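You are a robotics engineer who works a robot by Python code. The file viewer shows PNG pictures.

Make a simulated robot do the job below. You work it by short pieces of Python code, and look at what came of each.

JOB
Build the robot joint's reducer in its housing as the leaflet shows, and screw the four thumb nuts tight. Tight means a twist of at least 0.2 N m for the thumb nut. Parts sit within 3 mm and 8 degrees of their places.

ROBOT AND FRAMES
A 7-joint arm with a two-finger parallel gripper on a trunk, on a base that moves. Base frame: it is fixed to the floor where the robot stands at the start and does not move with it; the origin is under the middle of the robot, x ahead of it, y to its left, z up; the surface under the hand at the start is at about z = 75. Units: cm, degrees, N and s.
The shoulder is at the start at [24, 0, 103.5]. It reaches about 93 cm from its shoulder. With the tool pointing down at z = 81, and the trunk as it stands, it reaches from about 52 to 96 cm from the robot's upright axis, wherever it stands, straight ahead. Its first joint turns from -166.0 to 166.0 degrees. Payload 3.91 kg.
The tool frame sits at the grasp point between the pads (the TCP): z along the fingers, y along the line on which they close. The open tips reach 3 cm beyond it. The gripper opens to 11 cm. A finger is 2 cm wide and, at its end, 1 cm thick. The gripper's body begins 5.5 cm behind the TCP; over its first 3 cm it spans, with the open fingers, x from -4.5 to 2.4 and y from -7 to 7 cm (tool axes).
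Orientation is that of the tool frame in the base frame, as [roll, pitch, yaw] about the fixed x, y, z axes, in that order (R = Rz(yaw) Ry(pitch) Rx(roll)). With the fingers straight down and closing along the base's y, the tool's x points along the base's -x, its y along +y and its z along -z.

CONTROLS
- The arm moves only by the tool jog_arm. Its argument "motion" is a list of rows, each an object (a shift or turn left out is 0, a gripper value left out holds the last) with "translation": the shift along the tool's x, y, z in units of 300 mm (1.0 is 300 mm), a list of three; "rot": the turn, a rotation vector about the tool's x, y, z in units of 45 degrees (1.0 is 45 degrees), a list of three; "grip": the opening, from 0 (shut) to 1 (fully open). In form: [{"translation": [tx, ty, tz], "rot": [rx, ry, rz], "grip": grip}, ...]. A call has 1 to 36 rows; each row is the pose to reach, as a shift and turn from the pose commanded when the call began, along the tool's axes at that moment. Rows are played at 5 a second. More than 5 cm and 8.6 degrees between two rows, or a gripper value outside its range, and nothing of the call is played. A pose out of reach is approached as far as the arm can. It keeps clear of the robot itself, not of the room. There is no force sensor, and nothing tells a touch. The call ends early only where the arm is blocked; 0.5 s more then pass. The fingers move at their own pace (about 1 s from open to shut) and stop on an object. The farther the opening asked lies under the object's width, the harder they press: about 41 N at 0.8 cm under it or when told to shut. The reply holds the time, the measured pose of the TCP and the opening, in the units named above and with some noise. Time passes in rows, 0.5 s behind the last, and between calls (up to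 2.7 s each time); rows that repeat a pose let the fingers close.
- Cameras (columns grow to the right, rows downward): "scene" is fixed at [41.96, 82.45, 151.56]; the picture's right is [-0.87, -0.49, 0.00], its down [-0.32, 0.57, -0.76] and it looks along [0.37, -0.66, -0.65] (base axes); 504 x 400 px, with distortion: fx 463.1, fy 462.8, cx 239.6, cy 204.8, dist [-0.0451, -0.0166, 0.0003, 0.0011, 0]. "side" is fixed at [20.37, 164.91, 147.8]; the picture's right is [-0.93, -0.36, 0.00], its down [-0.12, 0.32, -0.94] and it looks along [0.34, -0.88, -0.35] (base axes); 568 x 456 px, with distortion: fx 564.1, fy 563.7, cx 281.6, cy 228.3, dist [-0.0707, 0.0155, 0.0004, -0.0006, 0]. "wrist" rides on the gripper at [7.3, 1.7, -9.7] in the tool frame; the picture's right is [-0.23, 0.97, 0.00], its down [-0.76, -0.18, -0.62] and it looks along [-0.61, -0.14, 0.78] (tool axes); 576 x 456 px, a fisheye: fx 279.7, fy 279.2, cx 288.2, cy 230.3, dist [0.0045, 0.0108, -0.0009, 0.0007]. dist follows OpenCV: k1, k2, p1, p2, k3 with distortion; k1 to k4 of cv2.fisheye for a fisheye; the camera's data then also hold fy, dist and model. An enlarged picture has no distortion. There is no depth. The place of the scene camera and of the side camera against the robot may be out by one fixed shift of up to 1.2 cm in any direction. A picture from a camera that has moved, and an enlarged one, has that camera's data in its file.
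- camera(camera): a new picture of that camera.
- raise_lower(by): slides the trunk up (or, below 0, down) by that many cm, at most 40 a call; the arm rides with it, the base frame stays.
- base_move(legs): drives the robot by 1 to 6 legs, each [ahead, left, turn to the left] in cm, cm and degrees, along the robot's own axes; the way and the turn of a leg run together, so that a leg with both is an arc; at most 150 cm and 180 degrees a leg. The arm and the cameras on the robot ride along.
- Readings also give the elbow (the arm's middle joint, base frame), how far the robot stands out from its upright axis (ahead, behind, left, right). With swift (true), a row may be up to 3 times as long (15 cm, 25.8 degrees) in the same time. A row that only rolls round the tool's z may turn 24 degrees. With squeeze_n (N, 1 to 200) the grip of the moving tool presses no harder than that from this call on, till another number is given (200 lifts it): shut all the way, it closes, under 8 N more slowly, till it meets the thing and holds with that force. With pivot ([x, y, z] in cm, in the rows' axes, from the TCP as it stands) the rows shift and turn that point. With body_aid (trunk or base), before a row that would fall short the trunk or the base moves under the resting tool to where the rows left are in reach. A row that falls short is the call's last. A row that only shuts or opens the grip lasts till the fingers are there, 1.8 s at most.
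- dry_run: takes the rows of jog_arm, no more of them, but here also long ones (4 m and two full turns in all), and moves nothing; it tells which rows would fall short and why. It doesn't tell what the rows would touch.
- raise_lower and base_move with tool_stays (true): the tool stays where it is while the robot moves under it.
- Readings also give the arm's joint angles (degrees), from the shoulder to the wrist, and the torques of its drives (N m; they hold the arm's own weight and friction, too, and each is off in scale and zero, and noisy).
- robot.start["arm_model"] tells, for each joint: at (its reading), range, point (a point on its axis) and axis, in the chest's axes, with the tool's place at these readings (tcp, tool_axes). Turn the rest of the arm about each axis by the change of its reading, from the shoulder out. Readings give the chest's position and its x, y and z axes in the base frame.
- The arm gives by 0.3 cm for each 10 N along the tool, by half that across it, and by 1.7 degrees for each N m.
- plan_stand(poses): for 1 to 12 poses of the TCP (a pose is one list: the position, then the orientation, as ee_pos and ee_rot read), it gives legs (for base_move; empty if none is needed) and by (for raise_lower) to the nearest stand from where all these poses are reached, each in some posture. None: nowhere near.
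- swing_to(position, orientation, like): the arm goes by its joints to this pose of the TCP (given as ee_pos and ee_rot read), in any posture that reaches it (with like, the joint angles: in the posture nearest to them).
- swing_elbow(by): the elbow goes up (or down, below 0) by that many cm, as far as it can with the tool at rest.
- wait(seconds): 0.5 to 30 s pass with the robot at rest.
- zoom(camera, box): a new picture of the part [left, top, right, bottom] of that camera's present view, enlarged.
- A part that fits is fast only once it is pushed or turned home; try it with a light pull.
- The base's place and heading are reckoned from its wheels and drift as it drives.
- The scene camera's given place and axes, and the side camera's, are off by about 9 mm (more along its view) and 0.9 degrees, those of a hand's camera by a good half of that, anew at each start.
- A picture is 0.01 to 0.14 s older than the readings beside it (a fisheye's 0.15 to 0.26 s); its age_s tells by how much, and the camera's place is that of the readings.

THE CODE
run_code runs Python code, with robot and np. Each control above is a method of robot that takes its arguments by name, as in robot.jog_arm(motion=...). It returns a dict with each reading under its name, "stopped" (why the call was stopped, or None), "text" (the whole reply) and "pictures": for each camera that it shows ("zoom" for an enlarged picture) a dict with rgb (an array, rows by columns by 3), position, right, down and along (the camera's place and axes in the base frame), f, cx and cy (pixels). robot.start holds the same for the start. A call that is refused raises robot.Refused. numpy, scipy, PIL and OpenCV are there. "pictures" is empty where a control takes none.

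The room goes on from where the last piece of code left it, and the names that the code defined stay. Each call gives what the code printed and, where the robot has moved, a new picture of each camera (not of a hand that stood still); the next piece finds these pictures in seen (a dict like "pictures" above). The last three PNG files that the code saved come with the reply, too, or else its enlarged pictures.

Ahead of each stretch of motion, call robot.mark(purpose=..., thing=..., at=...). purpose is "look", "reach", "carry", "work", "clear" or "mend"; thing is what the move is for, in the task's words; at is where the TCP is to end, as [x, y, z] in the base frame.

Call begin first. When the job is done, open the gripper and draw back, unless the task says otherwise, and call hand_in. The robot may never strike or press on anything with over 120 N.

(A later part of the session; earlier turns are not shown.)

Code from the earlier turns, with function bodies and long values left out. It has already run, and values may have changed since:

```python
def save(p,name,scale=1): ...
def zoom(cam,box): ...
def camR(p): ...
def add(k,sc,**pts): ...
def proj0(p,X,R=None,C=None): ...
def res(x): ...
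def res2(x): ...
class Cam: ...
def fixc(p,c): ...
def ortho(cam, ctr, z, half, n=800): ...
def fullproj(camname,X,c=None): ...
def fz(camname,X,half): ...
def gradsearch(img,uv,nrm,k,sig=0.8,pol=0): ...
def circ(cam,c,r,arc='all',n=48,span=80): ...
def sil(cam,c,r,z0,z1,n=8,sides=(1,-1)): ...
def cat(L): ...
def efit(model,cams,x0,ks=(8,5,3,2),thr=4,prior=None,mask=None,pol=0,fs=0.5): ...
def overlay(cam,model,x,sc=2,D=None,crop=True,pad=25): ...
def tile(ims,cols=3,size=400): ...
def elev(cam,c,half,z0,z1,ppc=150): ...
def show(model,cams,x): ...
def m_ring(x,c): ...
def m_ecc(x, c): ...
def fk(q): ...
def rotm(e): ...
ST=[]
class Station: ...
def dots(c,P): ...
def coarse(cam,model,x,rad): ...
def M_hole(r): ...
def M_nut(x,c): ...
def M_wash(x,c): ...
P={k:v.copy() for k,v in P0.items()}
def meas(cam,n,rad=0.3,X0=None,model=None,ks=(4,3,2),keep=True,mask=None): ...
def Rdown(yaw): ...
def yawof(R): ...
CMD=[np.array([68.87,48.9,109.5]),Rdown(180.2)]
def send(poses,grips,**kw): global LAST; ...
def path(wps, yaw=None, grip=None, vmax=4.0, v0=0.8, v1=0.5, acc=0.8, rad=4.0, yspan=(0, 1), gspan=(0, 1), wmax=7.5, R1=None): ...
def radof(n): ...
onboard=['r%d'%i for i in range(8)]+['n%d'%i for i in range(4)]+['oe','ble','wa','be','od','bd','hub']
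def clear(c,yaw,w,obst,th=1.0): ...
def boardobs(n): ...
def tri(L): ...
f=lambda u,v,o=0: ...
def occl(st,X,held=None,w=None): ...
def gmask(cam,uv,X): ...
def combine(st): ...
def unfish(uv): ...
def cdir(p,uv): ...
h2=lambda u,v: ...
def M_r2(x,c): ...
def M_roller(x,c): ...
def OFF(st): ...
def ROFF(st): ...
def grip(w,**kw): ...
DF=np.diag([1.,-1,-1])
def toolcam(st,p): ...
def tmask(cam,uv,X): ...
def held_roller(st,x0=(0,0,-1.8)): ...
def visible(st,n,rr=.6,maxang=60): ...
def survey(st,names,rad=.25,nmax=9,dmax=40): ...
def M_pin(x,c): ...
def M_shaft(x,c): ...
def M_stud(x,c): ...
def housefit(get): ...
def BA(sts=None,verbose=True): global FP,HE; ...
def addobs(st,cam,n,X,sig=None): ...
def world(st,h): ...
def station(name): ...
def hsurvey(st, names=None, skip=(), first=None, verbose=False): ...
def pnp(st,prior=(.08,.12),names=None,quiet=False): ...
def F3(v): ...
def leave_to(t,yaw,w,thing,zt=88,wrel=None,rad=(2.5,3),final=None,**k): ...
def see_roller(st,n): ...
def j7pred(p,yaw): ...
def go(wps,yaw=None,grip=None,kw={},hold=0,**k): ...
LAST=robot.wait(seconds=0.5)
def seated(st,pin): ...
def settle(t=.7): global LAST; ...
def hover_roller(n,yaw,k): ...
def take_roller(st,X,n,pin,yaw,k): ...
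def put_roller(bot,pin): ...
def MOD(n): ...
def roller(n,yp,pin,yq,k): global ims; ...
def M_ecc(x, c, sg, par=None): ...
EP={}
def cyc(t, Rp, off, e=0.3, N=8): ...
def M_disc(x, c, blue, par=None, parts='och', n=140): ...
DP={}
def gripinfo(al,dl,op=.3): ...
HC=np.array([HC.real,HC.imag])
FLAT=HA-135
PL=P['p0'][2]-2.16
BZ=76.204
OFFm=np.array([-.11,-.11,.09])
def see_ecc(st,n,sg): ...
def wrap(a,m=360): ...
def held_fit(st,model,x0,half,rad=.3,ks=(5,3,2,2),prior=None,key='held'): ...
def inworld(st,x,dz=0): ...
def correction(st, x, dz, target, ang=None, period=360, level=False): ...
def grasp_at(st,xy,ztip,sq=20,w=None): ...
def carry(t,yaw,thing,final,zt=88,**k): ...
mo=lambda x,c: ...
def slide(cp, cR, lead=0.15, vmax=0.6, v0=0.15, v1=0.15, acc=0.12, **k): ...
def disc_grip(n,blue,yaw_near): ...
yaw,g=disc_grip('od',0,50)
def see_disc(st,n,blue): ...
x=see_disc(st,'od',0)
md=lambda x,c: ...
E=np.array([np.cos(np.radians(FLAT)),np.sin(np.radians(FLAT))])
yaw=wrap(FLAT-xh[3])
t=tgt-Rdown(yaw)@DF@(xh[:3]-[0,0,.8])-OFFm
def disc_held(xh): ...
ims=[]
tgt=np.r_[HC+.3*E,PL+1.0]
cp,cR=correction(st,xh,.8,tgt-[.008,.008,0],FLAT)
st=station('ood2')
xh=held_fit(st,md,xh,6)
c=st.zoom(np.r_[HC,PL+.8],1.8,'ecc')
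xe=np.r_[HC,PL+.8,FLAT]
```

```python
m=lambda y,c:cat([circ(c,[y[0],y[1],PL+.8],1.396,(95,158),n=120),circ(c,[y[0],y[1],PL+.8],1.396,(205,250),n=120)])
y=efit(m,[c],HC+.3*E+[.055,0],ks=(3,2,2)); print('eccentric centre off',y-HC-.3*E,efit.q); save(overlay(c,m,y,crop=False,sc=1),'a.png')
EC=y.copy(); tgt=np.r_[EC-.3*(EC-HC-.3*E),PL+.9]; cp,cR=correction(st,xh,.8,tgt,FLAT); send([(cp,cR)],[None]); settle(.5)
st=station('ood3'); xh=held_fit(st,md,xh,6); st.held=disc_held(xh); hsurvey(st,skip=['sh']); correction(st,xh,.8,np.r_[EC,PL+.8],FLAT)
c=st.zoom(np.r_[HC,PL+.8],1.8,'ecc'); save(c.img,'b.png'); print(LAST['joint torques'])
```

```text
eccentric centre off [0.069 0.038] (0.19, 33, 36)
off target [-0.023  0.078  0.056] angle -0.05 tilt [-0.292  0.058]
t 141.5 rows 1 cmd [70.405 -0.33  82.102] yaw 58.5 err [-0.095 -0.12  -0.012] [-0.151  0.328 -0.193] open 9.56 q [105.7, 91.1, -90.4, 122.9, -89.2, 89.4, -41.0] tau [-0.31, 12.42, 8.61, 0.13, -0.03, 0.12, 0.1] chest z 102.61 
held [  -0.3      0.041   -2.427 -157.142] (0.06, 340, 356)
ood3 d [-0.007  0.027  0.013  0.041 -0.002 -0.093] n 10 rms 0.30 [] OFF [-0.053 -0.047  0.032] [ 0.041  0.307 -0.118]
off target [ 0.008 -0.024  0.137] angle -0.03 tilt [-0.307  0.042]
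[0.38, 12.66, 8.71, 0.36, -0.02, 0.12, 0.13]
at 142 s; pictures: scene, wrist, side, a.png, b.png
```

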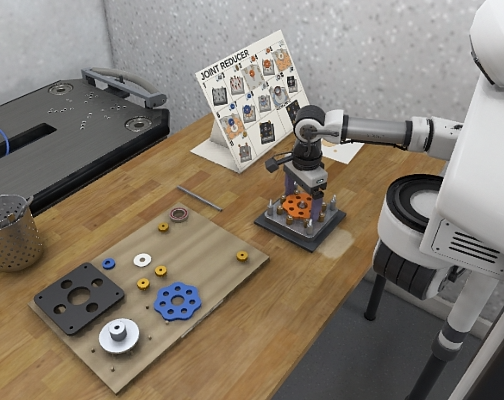

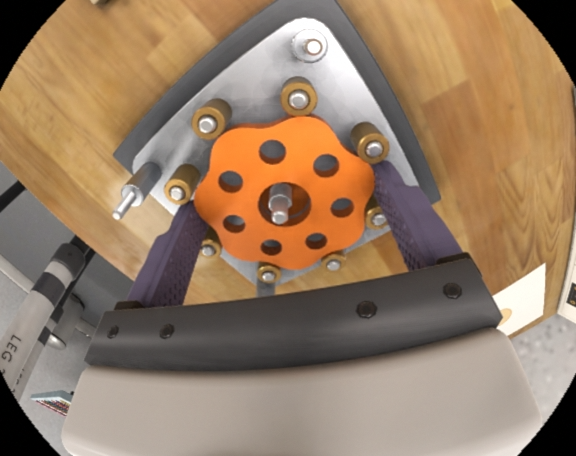

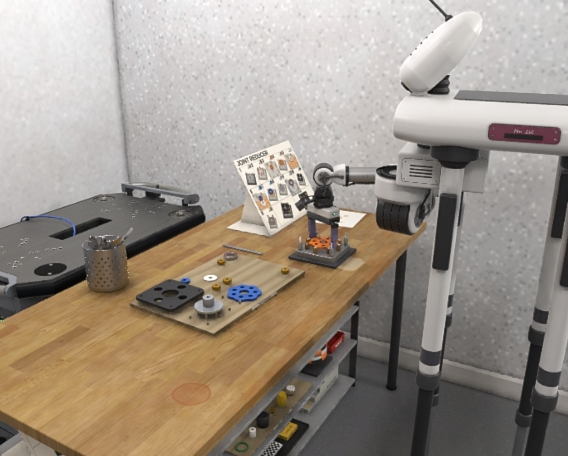

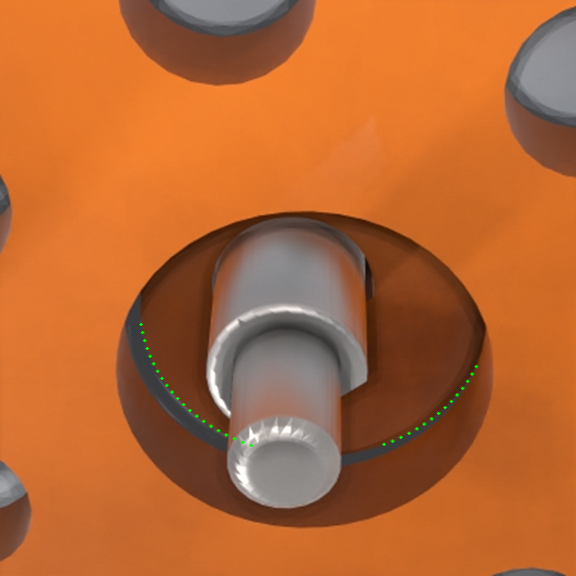

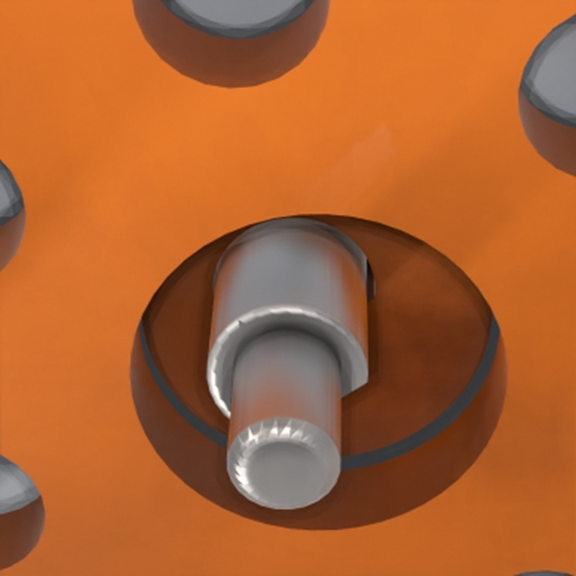

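```python
ims=[]; cp=CMD[0]+[-.012,.008,-.92]; slide(cp,CMD[1],lead=.05,vmax=.3,v0=.1,acc=.05,v1=.12); settle(.5)
st=station('iod'); xh=held_fit(st,md,xh,6); st.held=disc_held(xh); hsurvey(st,skip=[]); correction(st,xh,.8,np.r_[HC+.3*E,PL],FLAT)
c=st.zoom(np.r_[HC,PL+.8],1.8,'ecc'); save(c.img,'b.png'); print(LAST['joint torques'])
```

```text
t 143.7 rows 6 cmd [70.393 -0.322 81.182] yaw 58.5 err [-0.183 -0.128  0.068] [-0.     0.    -0.093] open 9.56 q [106.1, 90.5, -91.5, 123.1, -90.4, 88.5, -41.2] tau [0.33, 12.31, 8.51, 0.74, -0.07, 0.08, 0.12] chest z 102.61 
held [  -0.334    0.052   -2.471 -157.187] (0.39, 311, 356)
iod d [ 0.021  0.027 -0.031  0.05   0.015  0.026] n 8 rms 0.17 [] OFF [-0.125 -0.106  0.025] [ 0.089 -0.021 -0.087]
off target [-0.016 -0.058 -0.035] angle -0.05 tilt [0.021 0.089]
[0.36, 12.41, 8.25, 0.13, -0.04, 0.05, 0.14]
at 144 s; pictures: scene, wrist, side, b.png
```

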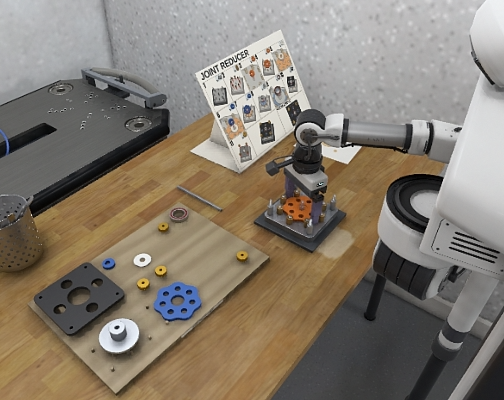

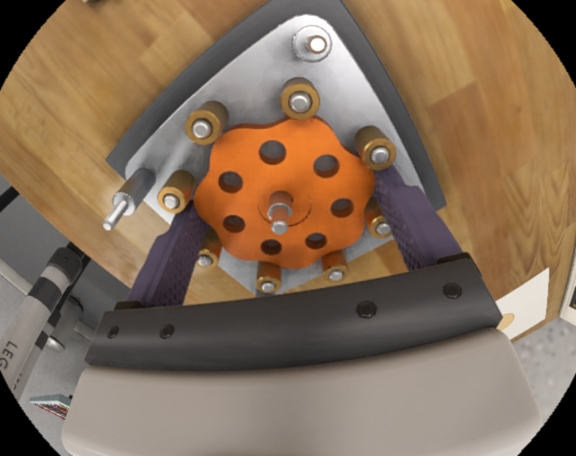

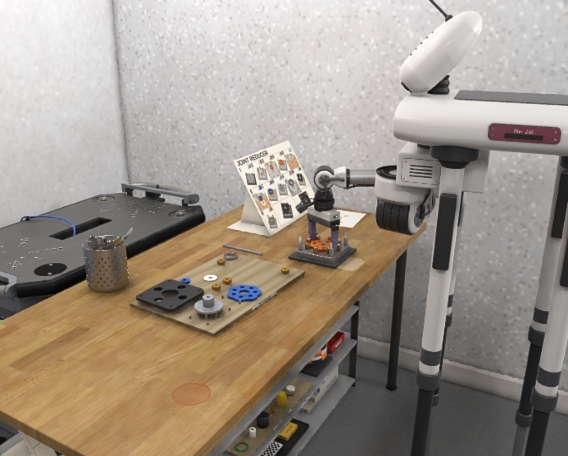

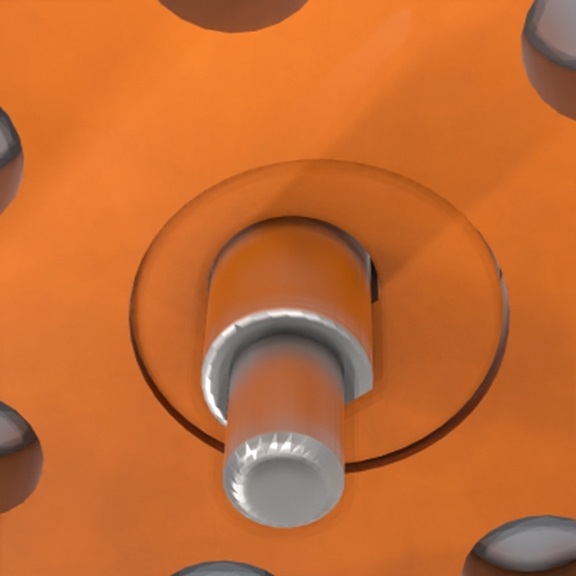

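```python
yaw=58.5; print(clear(P['wa'],yaw,5.1,boardobs('wa')))
t=np.r_[P['wa'][:2],BZ+.3+3.7]-OFFm; ims=[]
leave_to(t,yaw,5.1,('orange disc','washer'),wrel=10.2,final=t-[0,0,.95],gspan=(.35,.8),v0=.5); settle(.5)
st=station('hwa'); survey(st,[o for o in onboard if o not in('be','wa')]+['c0','c1'],nmax=6)
c=st.zoom(P['wa'],2.7,'waw'); 
m=lambda x,c:cat([circ(c,x[:3],x[3]),circ(c,x[:3],x[4],n=72)])
x=efit(m,[c],[*P['wa'][:2],BZ+.3,.68,1.95],ks=(3,2),mask=gmask,prior=[1,1,.001,1,1]); print(x,P['wa'],efit.q); save(overlay(c,m,x),'a.png')
hs=fz('scene',[*HC,79],9); save(hs.img,'b.png',1.4)
```

```text
1.3495212211048329
t 145.1 rows 1 cmd [70.393 -0.322 81.182] yaw 58.5 err [-0.183 -0.138  0.068] [-0.     0.    -0.093] open 10.39 q [106.1, 90.4, -91.5, 123.1, -90.4, 88.5, -41.2] tau [0.28, 12.61, 8.54, 0.49, -0.03, 0.09, 0.14] chest z 102.61 
t 149.2 rows 18 cmd [95.443 31.281 80.114] yaw 58.5 err [-0.233 -0.231  0.076] [ 0.171 -0.104  0.   ] open 5.09 q [44.0, 91.9, -94.3, 94.4, -88.4, 85.4, -8.0] tau [0.15, 16.02, 9.03, 0.13, -0.14, -0.02, 0.2] chest z 102.6 
hwa d [-0.047  0.065  0.007  0.03  -0.015 -0.032] n 4 rms 0.26 [] OFF [-0.212 -0.253  0.139] [ 0.225 -0.114 -0.008]
hwa d [-0.048  0.065  0.006  0.029 -0.016 -0.032] n 4 rms 0.29 [] OFF [-0.213 -0.253  0.138] [ 0.224 -0.116 -0.008]
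[95.311 31.151 76.504  0.637  1.998] [95.333 31.171 76.579] (0.19, 113, 120)
at 150 s; pictures: scene, wrist, side, a.png, b.png
```

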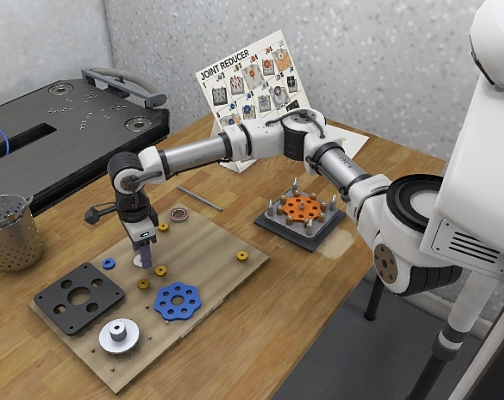

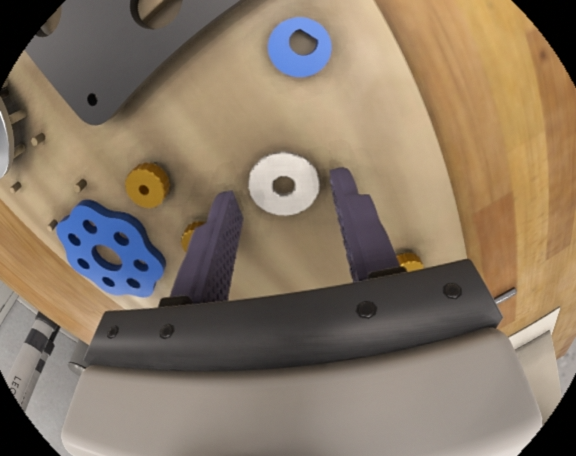

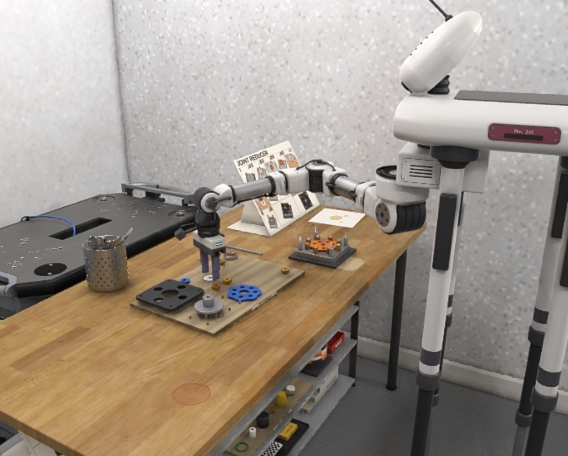

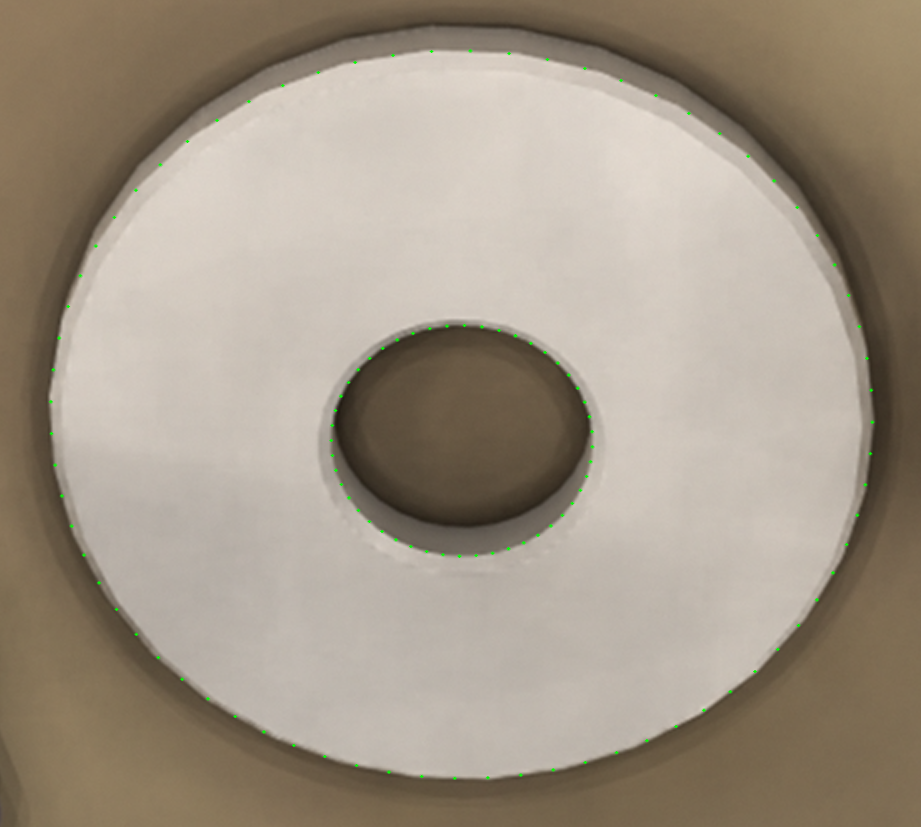

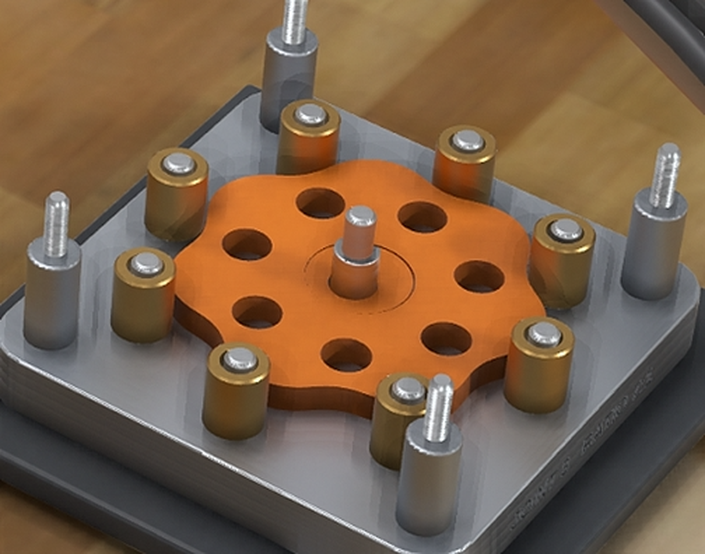

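```python
ims=[]; mw=lambda x,c:cat([circ(c,x[:3],.635),circ(c,x[:3],1.992,n=72)])
x=efit(mw,[c],[*x[:2],BZ+.35],ks=(3,2),mask=gmask); print(x)
xy=x[:2]-.3*(np.array(OFFm[:2])-OFF(st)[:2])
grasp_at(st,xy,BZ+.08,sq=15); onboard.remove('wa')
st=station('g'); ST.remove(st); xh=held_fit(st,mw,[0,0,-2.75],2.7); assert 3.7<LAST['opening']<4.05 and efit.q[1]>70
tgt=np.r_[HC,PL+2.35]; t=tgt-Rdown(yaw)@DF@(xh[:3]-[0,0,.35])-OFFm
# the bore is 2.4 mm wider than the pilot all round, so it goes straight over the pilot
robot.mark(purpose='carry',thing='washer',at=F3(t-[0,0,1.5]))
go([[CMD[0][0],CMD[0][1],86.8],[t[0],t[1],87.3],t+[0,0,1.1]],yaw=yaw,rad=[4,2.3],v1=.15); settle(.6)
st=station('owa'); xh=held_fit(st,mw,xh,2.7); st.held=[([-2,-2,2.6],[2,2,3.1])]; hsurvey(st,skip=['sh']); cp,cR=correction(st,xh,.35,tgt); save(st.z['held'],'b.png')
```

```text
[95.329 31.168 76.549]
down [ 0.068  0.097 -0.968]
t 152.1 rows 4 cmd [95.511 31.378 79.146] yaw 58.5 err [-0.131 -0.228  0.154] [ 0.223 -0.019 -0.1  ] open 3.86 q [43.7, 91.2, -95.0, 94.2, -89.1, 84.6, -7.9] tau [0.17, 16.35, 9.24, 0.5, -0.03, 0.1, 0.14] chest z 102.6 
held [ 0.028 -0.011 -2.748] (0.17, 98, 120)
t 155.9 rows 17 cmd [70.197 -0.234 84.428] yaw 58.5 err [-0.157 -0.316  0.072] [-0.085  0.052 -0.1  ] open 3.86 q [106.3, 93.5, -86.7, 123.0, -85.2, 91.0, -41.4] tau [0.42, 12.47, 8.34, 0.03, -0.09, 0.03, 0.18] chest z 101.71 
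held [ 0.02  -0.005 -2.769] (0.17, 92, 120)
owa d [ 0.029  0.081 -0.051  0.032  0.019 -0.009] n 9 rms 0.20 [] OFF [-0.068 -0.152  0.017] [ 0.029  0.095 -0.056]
off target [ 0.027 -0.044  1.005] angle None tilt [-0.095  0.029]
at 157 s; pictures: scene, wrist, side, b.png
```

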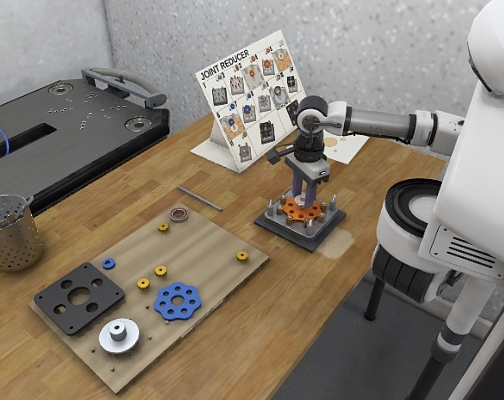

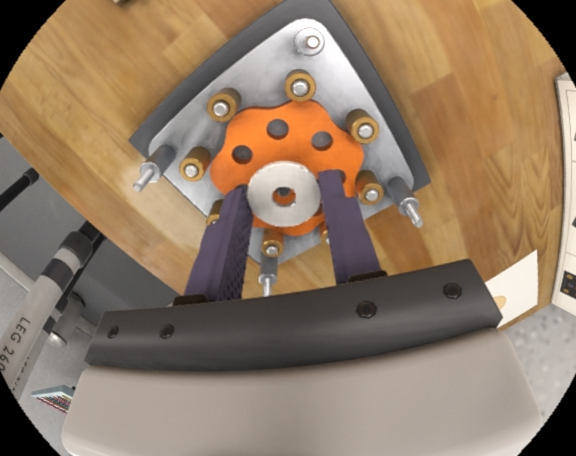

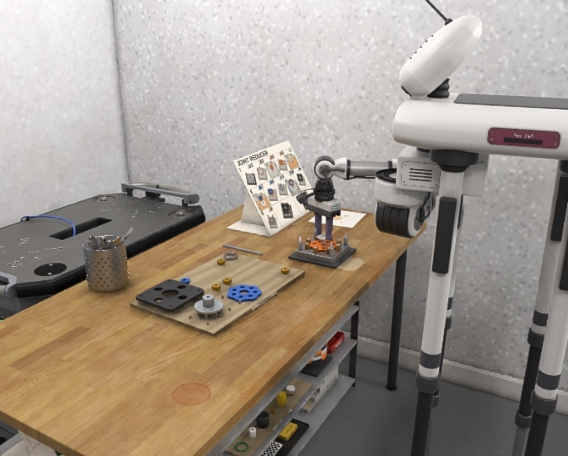

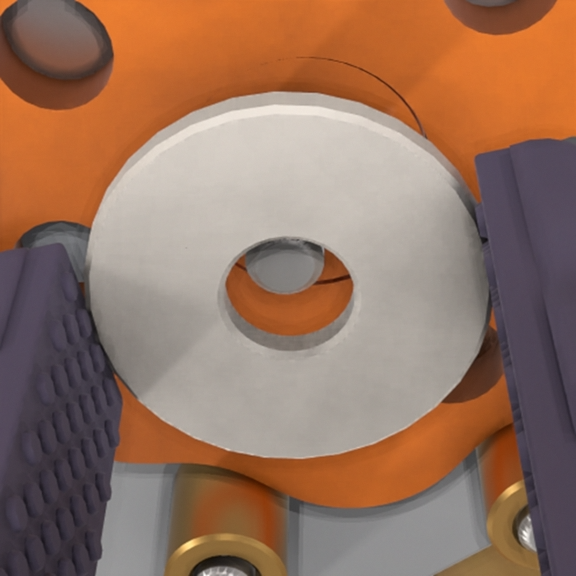

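```python
ims=[]; cp,cR=correction(st,xh,.35,np.r_[HC+[0,-.015],PL+.83]); slide(cp,cR,lead=.3,vmax=.5,v0=.2,acc=.08,v1=.15); settle(.5)
st=station('iwa'); xh=held_fit(st,mw,xh,2.7); st.held=[([-2,-2,2.6],[2,2,3.1])]; hsurvey(st); correction(st,xh,.35,np.r_[HC,PL+.8]); save(st.z['held'],'b.png'); print(LAST['joint torques'])
```

```text
off target [ 0.027 -0.029  2.525] angle None tilt [-0.095  0.029]
t 158.4 rows 8 cmd [70.17  -0.205 81.903] yaw 58.5 err [-0.06  -0.175  0.087] [-0.085  0.052 -0.1  ] open 3.86 q [106.2, 92.0, -89.8, 123.3, -88.2, 89.3, -41.1] tau [0.43, 12.08, 8.29, -0.25, -0.11, 0.04, 0.11] chest z 101.71 
held [ 0.026 -0.007 -2.755] (0.4, 67, 120)
iwa d [ 0.047  0.052 -0.003  0.043  0.004 -0.025] n 10 rms 0.26 [] OFF [-0.005 -0.116  0.104] [ 0.018  0.102 -0.051]
off target [0.068 0.025 0.132] angle None tilt [-0.102  0.018]
[0.35, 12.38, 8.5, 0.12, -0.02, 0.12, 0.14]
at 159 s; pictures: scene, wrist, side, b.png
```

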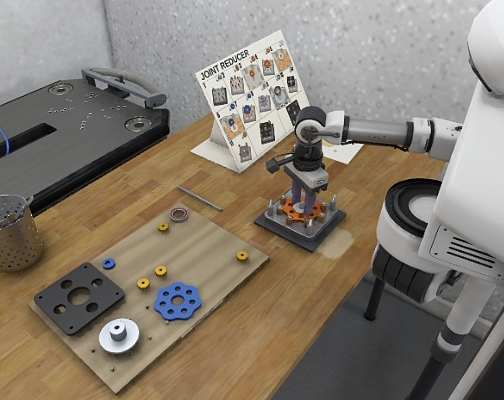

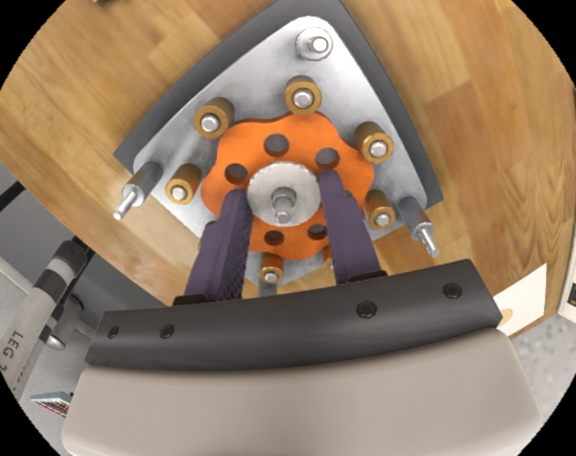

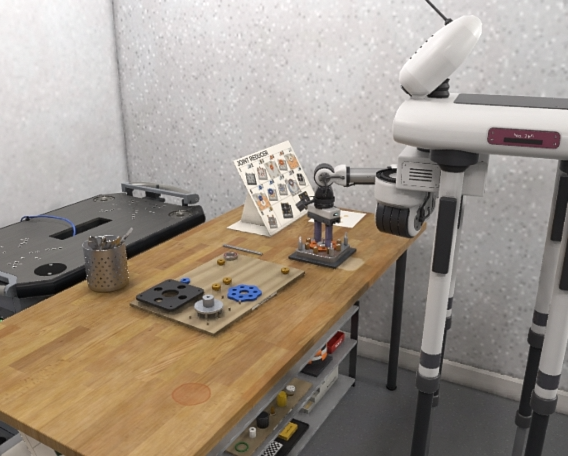

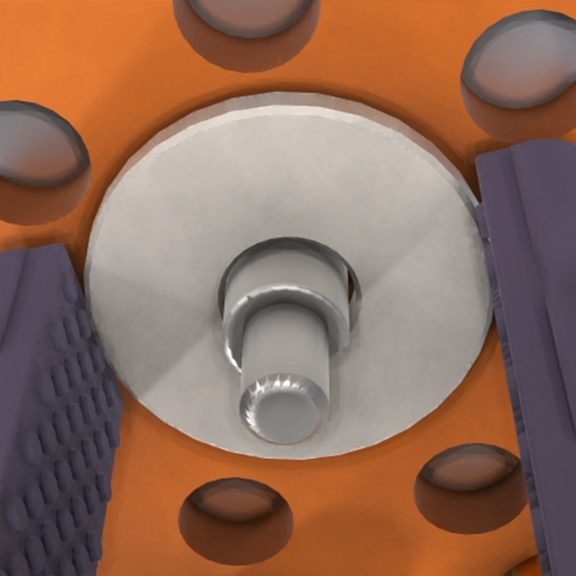

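```python
send([(CMD[0]+[-.04,-.015,-.1],CMD[1])],[None])
yaw=92; print(clear(P['ble'],yaw,3.8,boardobs('ble')))
t=P['ble']+[0,0,3.7]-OFFm; ims=[]
leave_to(t,yaw,3.8,('washer','blue eccentric'),wrel=4.8,final=t-[0,0,1.3],gspan=(.35,.8)); settle(.5)
st=station('hble'); survey(st,[o for o in onboard if o not in('be','ble')]+['c0','c1','c2','c3'],nmax=6)
x=see_ecc(st,'ble',-1); save(tile(ims,4,300),'a.png')
hs=fz('scene',[*HC,79],9); save(hs.img,'b.png',1.4)
```

```text
t 159.3 rows 1 cmd [70.13  -0.22  81.803] yaw 58.5 err [ 0.    -0.17   0.057] [-0.  -0.  -0.1] open 3.86 q [106.3, 91.9, -89.9, 123.4, -88.3, 89.1, -41.2] tau [0.59, 12.18, 8.18, 0.36, -0.15, 0.25, 0.14] chest z 101.71 
1.5090871603502154
t 159.9 rows 1 cmd [70.13  -0.22  81.803] yaw 58.5 err [-0.01  -0.17   0.007] [-0.  -0.  -0.1] open 4.73 q [106.3, 91.9, -89.9, 123.4, -88.3, 89.1, -41.2] tau [0.1, 13.05, 8.75, 0.21, 0.05, 0.18, 0.18] chest z 101.7 
t 164.3 rows 19 cmd [101.216  36.054  80.614] yaw 92.0 err [-0.126 -0.264 -0.004] [ 0.007 -0.2   -0.1  ] open 4.03 q [31.7, 92.6, -94.1, 78.2, -86.6, 86.3, -45.5] tau [0.18, 17.98, 8.6, -0.25, 0.0, 0.13, 0.09] chest z 101.7 
hble d [-0.059 -0.019  0.042  0.049  0.007  0.039] n 5 rms 0.18 [] OFF [-0.098 -0.295  0.033] [ 0.15  -0.184  0.02 ]
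hble d [-0.06  -0.022  0.039  0.047  0.011  0.038] n 5 rms 0.18 [] OFF [-0.098 -0.297  0.03 ] [ 0.149 -0.181  0.019]
ble [101.393  36.002  77.009  12.948] [-0.002 -0.002  0.005 -0.116] (0.08, 119, 120)
at 165 s; pictures: scene, wrist, side, a.png, b.png
```

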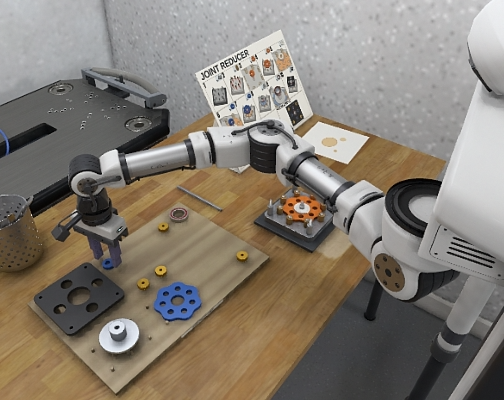

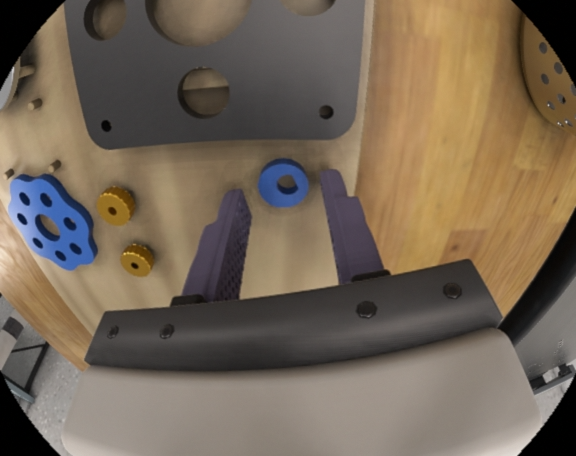

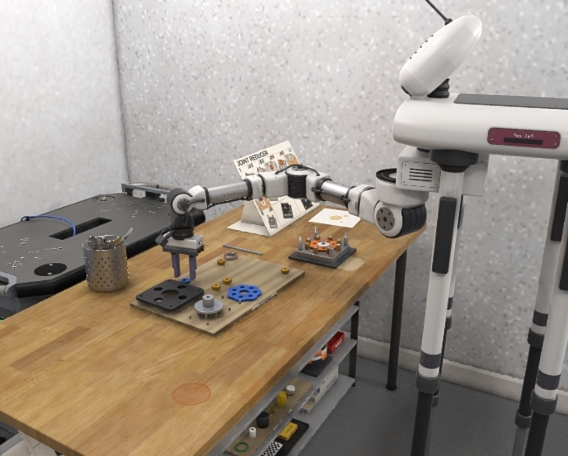

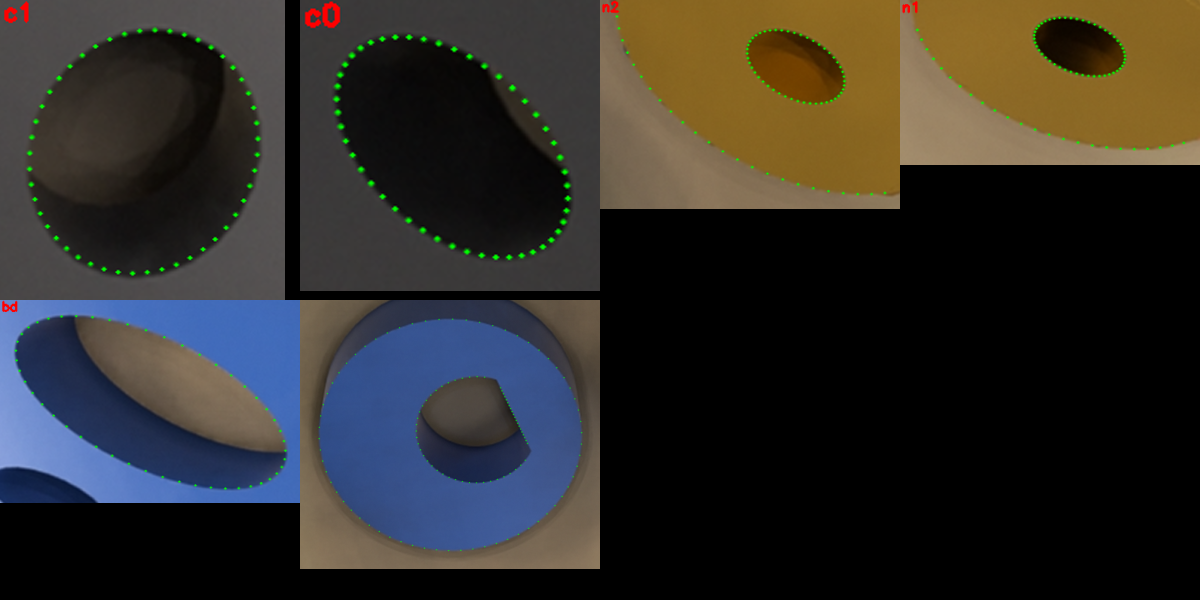

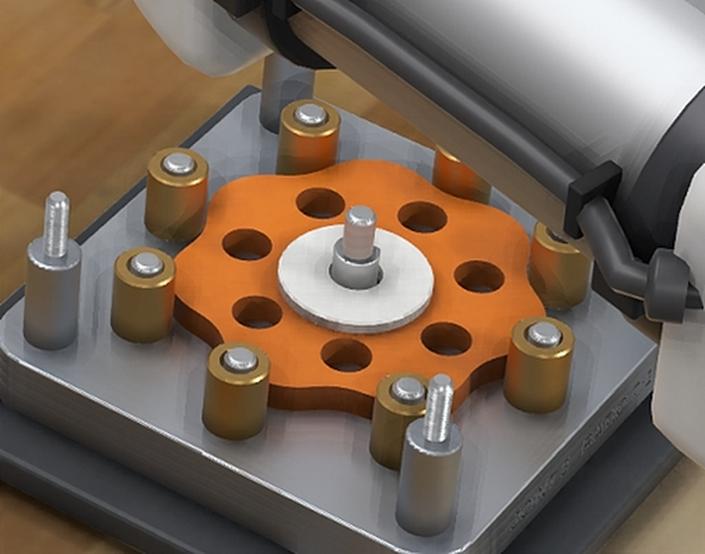

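```python
_path=path
def path(wps,yaw=None,grip=None,**k):
    po,gr=_path(wps,yaw,grip,**k); return po,[None if g is None else grip for g in gr]
cc=np.mean([P['c%d'%i] for i in range(4)],0); st.zoom(cc+[0,-3,0],7,'coverw'); sCV=st
ims=[]; grasp_at(st,P['ble'][:2]-.4*(OFFm[:2]-OFF(st)[:2]),BZ+.2); onboard.remove('ble')
st=station('g'); ST.remove(st); fa=EP['ble'][3]-yawof(st.tool()[1]); mb=lambda x,c:M_ecc(x,c,-1)
xh=held_fit(st,mb,[.3*np.cos(np.radians(fa)),.3*np.sin(np.radians(fa)),-2.4,fa],2.1)
assert 2.5<LAST['opening']<2.85 and efit.q[1]>70
yaw=wrap(FLAT-xh[3]); tgt=np.r_[HC,P['sh'][2]+.3]; t=tgt-Rdown(yaw)@DF@(xh[:3]-[0,0,.8])-OFFm
carry(t,yaw,'blue eccentric',t-[0,0,2.3],zt=87.5)
st=station('oble'); hsurvey(st,skip=['sh']); xh=held_fit(st,mb,xh,2.1); cp,cR=correction(st,xh,.8,tgt,FLAT); save(st.z['held'],'b.png')
```

```text
down [-0.007  0.112 -1.24 ]
t 166.8 rows 5 cmd [101.209  36.166  79.374] yaw 92.0 err [ 0.031 -0.156 -0.024] [ 0.003 -0.1   -0.1  ] open 2.66 q [31.4, 91.7, -94.9, 78.0, -87.3, 85.4, -45.4] tau [0.33, 18.24, 8.87, -0.14, -0.01, 0.13, 0.13] chest z 101.71 
held [  0.07   -0.303  -2.361 -79.034] (0.08, 95, 120)
t 172.9 rows 28 cmd [70.257  0.093 84.502] yaw 340.3 err [-0.247 -0.163  0.088] [-0.222 -0.027  0.099] open 2.63 q [106.3, 98.1, -89.3, 123.7, -83.1, 86.2, 37.1] tau [-0.09, 12.8, 8.32, -0.43, -0.02, 0.16, 0.18] chest z 101.96 
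oble d [ 0.099  0.024 -0.017 -0.005  0.027 -0.078] n 9 rms 0.18 [] OFF [-0.113 -0.091  0.056] [-0.261  0.067  0.003]
held [  0.059  -0.296  -2.392 -79.175] (0.14, 96, 120)
off target [-0.015  0.014 -0.064] angle -0.14 tilt [-0.067 -0.261]
at 173 s; pictures: scene, wrist, side, b.png
```

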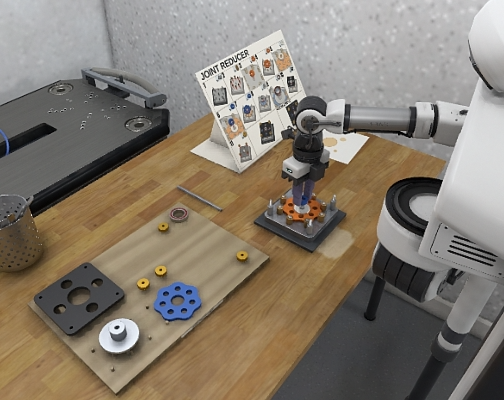

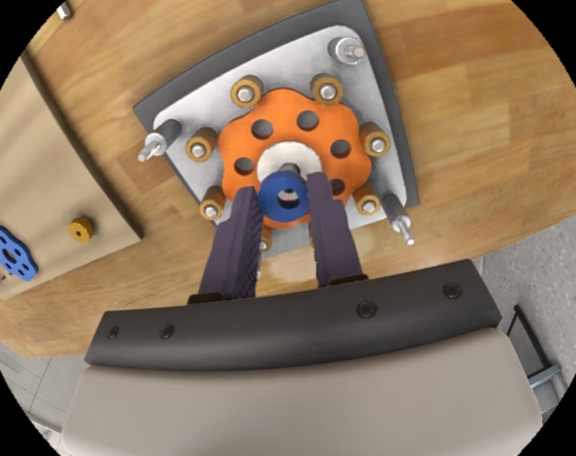

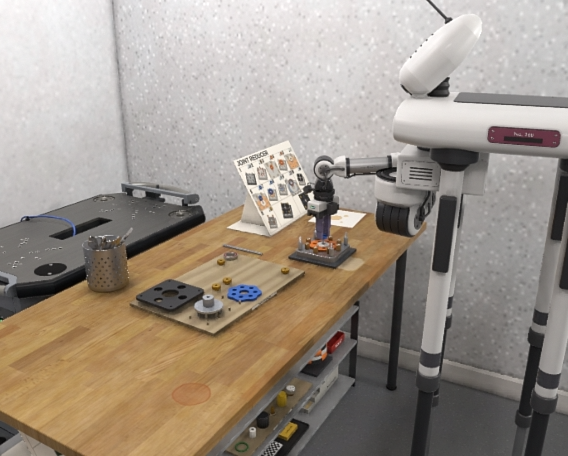

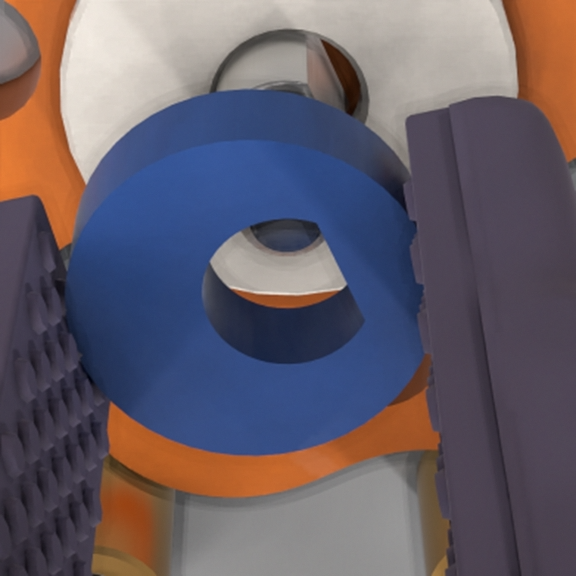

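```python
ims=[]; st.held=[([-1.5,-1.5,2.3],[1.5,1.5,3.2])]
c=st.zoom(np.r_[HC,PL+.8],5.5,'odw'); m=lambda x,c:M_disc(x,c,0,parts='h'); xo=efit(m,[c],np.r_[HC+.3*E,PL+.8,FLAT],ks=(5,3,2),mask=gmask); print('orange disc',xo-np.r_[HC+.3*E,PL+.8,FLAT],efit.q); OD=xo.copy()
cp,cR=correction(st,xh,.8,np.r_[HC+[-.025,-.005],PL+1.2],FLAT); slide(cp,cR,lead=.15,vmax=.45,v0=.15,acc=.08,v1=.12); settle(.5)
st=station('ible'); hsurvey(st); xh=held_fit(st,mb,xh,2.1); correction(st,xh,.8,np.r_[HC,PL+1.2],FLAT); print(LAST['joint torques']); save(st.z['held'],'b.png')
```

```text
orange disc [ 0.022 -0.053 -0.038 -0.13 ] (0.12, 106, 168)
off target [0.01  0.019 2.197] angle -0.14 tilt [-0.067 -0.261]
t 175.3 rows 8 cmd [70.246  0.074 82.305] yaw 340.4 err [-0.016 -0.174  0.085] [-0.222 -0.027 -0.039] open 2.63 q [105.9, 96.8, -92.2, 123.7, -85.8, 84.6, 37.4] tau [0.24, 12.0, 8.24, -0.09, -0.09, -0.02, 0.14] chest z 101.96 
ible d [-0.022  0.061 -0.041 -0.012  0.076 -0.059] n 9 rms 0.24 [] OFF [-0.032 -0.103  0.04 ] [-0.286  0.045 -0.124]
held [  0.086  -0.306  -2.344 -78.871] (0.17, 82, 120)
off target [ 0.079 -0.036  0.032] angle 0.18 tilt [-0.045 -0.286]
[-0.09, 12.53, 8.2, -0.29, -0.05, 0.04, 0.15]
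at 176 s; pictures: scene, wrist, side, b.png
```

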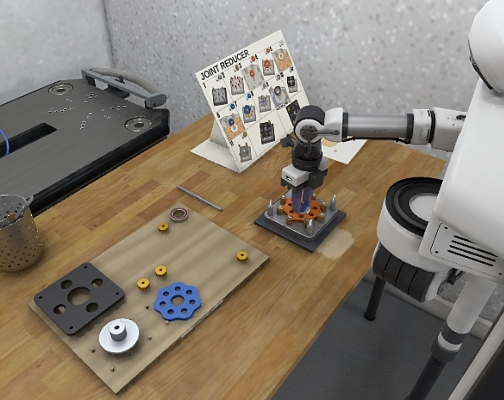

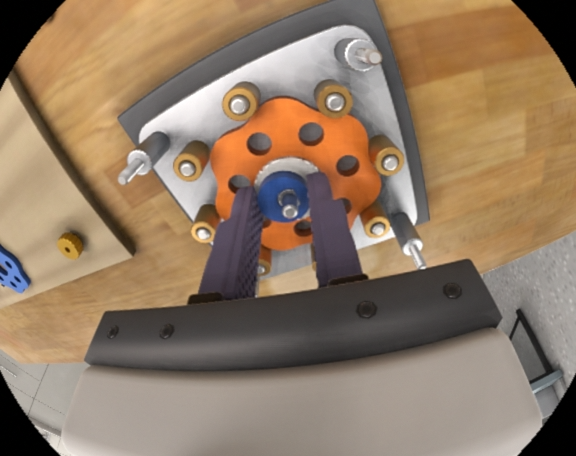

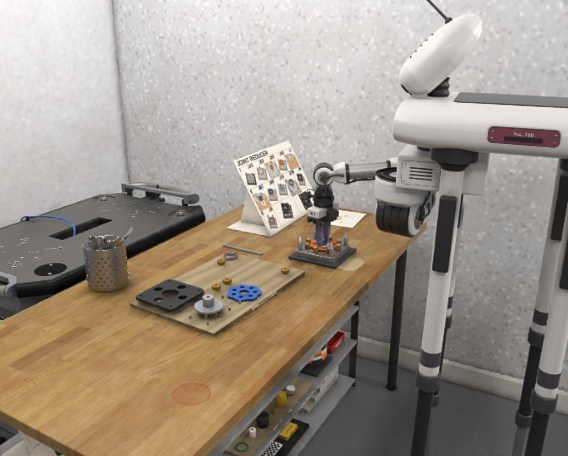

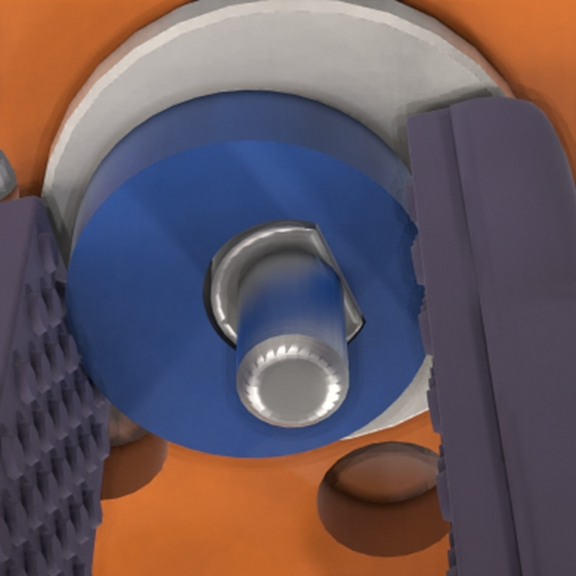

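```python
yaw=50+wrap(DP['bd'][3]+180-23-50,360/7); g=P['bd']+Rdown(yaw)@np.array([-.3,-.04,0])
pegs=[(P['bd']+[4.6,4.24,0],.32),(P['bd']+[-1.2,5.44,0],.32)]
print(yaw,g,clear(g,yaw,10.6,boardobs('bd')+pegs))
t=g+[0,0,3.7]-OFFm; ims=[]
leave_to(t,yaw,10.6,('blue eccentric','blue disc'),wrel=3.7,final=t-[0,0,1.3],gspan=(.3,.75)); settle(.5)
st=station('hbd'); survey(st,[o for o in onboard if o not in('be','bd','hub')]+['c0','c3'],nmax=6)
x=see_disc(st,'bd',1); save(ims[-1],'a.png')
st.zoom(P['hub']-[0,0,3],5.5,'hubw'); save(st.z['hubw'],'b.png',1.5)
hs=fz('scene',[*HC,79],9); save(hs.img,'c.png',1.4)
```

```text
49.81197260907994 [81.406 36.757 77.008] 1.2859734487454202
t 176.5 rows 1 cmd [70.246  0.074 82.305] yaw 340.4 err [-0.016 -0.164  0.095] [-0.222 -0.027 -0.039] open 3.66 q [105.9, 96.8, -92.2, 123.7, -85.8, 84.6, 37.4] tau [0.36, 12.54, 8.37, -0.42, -0.05, 0.12, 0.16] chest z 101.95 
t 180.5 rows 18 cmd [81.516 36.867 80.618] yaw 49.8 err [-0.136 -0.227 -0.148] [-0.065 -0.076 -0.412] open 10.58 q [48.4, 97.4, -95.2, 122.1, -86.7, 81.8, 23.8] tau [0.68, 12.72, 8.39, 0.03, -0.07, 0.03, 0.14] chest z 101.68 
hbd d [-0.02   0.008  0.065 -0.025 -0.014  0.021] n 2 rms 0.21 [] OFF [-0.121 -0.206 -0.061] [-0.107 -0.161 -0.291]
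hbd d [-0.021  0.009  0.062 -0.025 -0.013  0.025] n 2 rms 0.22 [] OFF [-0.122 -0.206 -0.064] [-0.107 -0.16  -0.287]
bd [81.616 36.95  76.981 -4.362] [-0.014 -0.011 -0.027] (0.06, 354, 356)
at 181 s; pictures: scene, wrist, side, a.png, b.png, c.png
```

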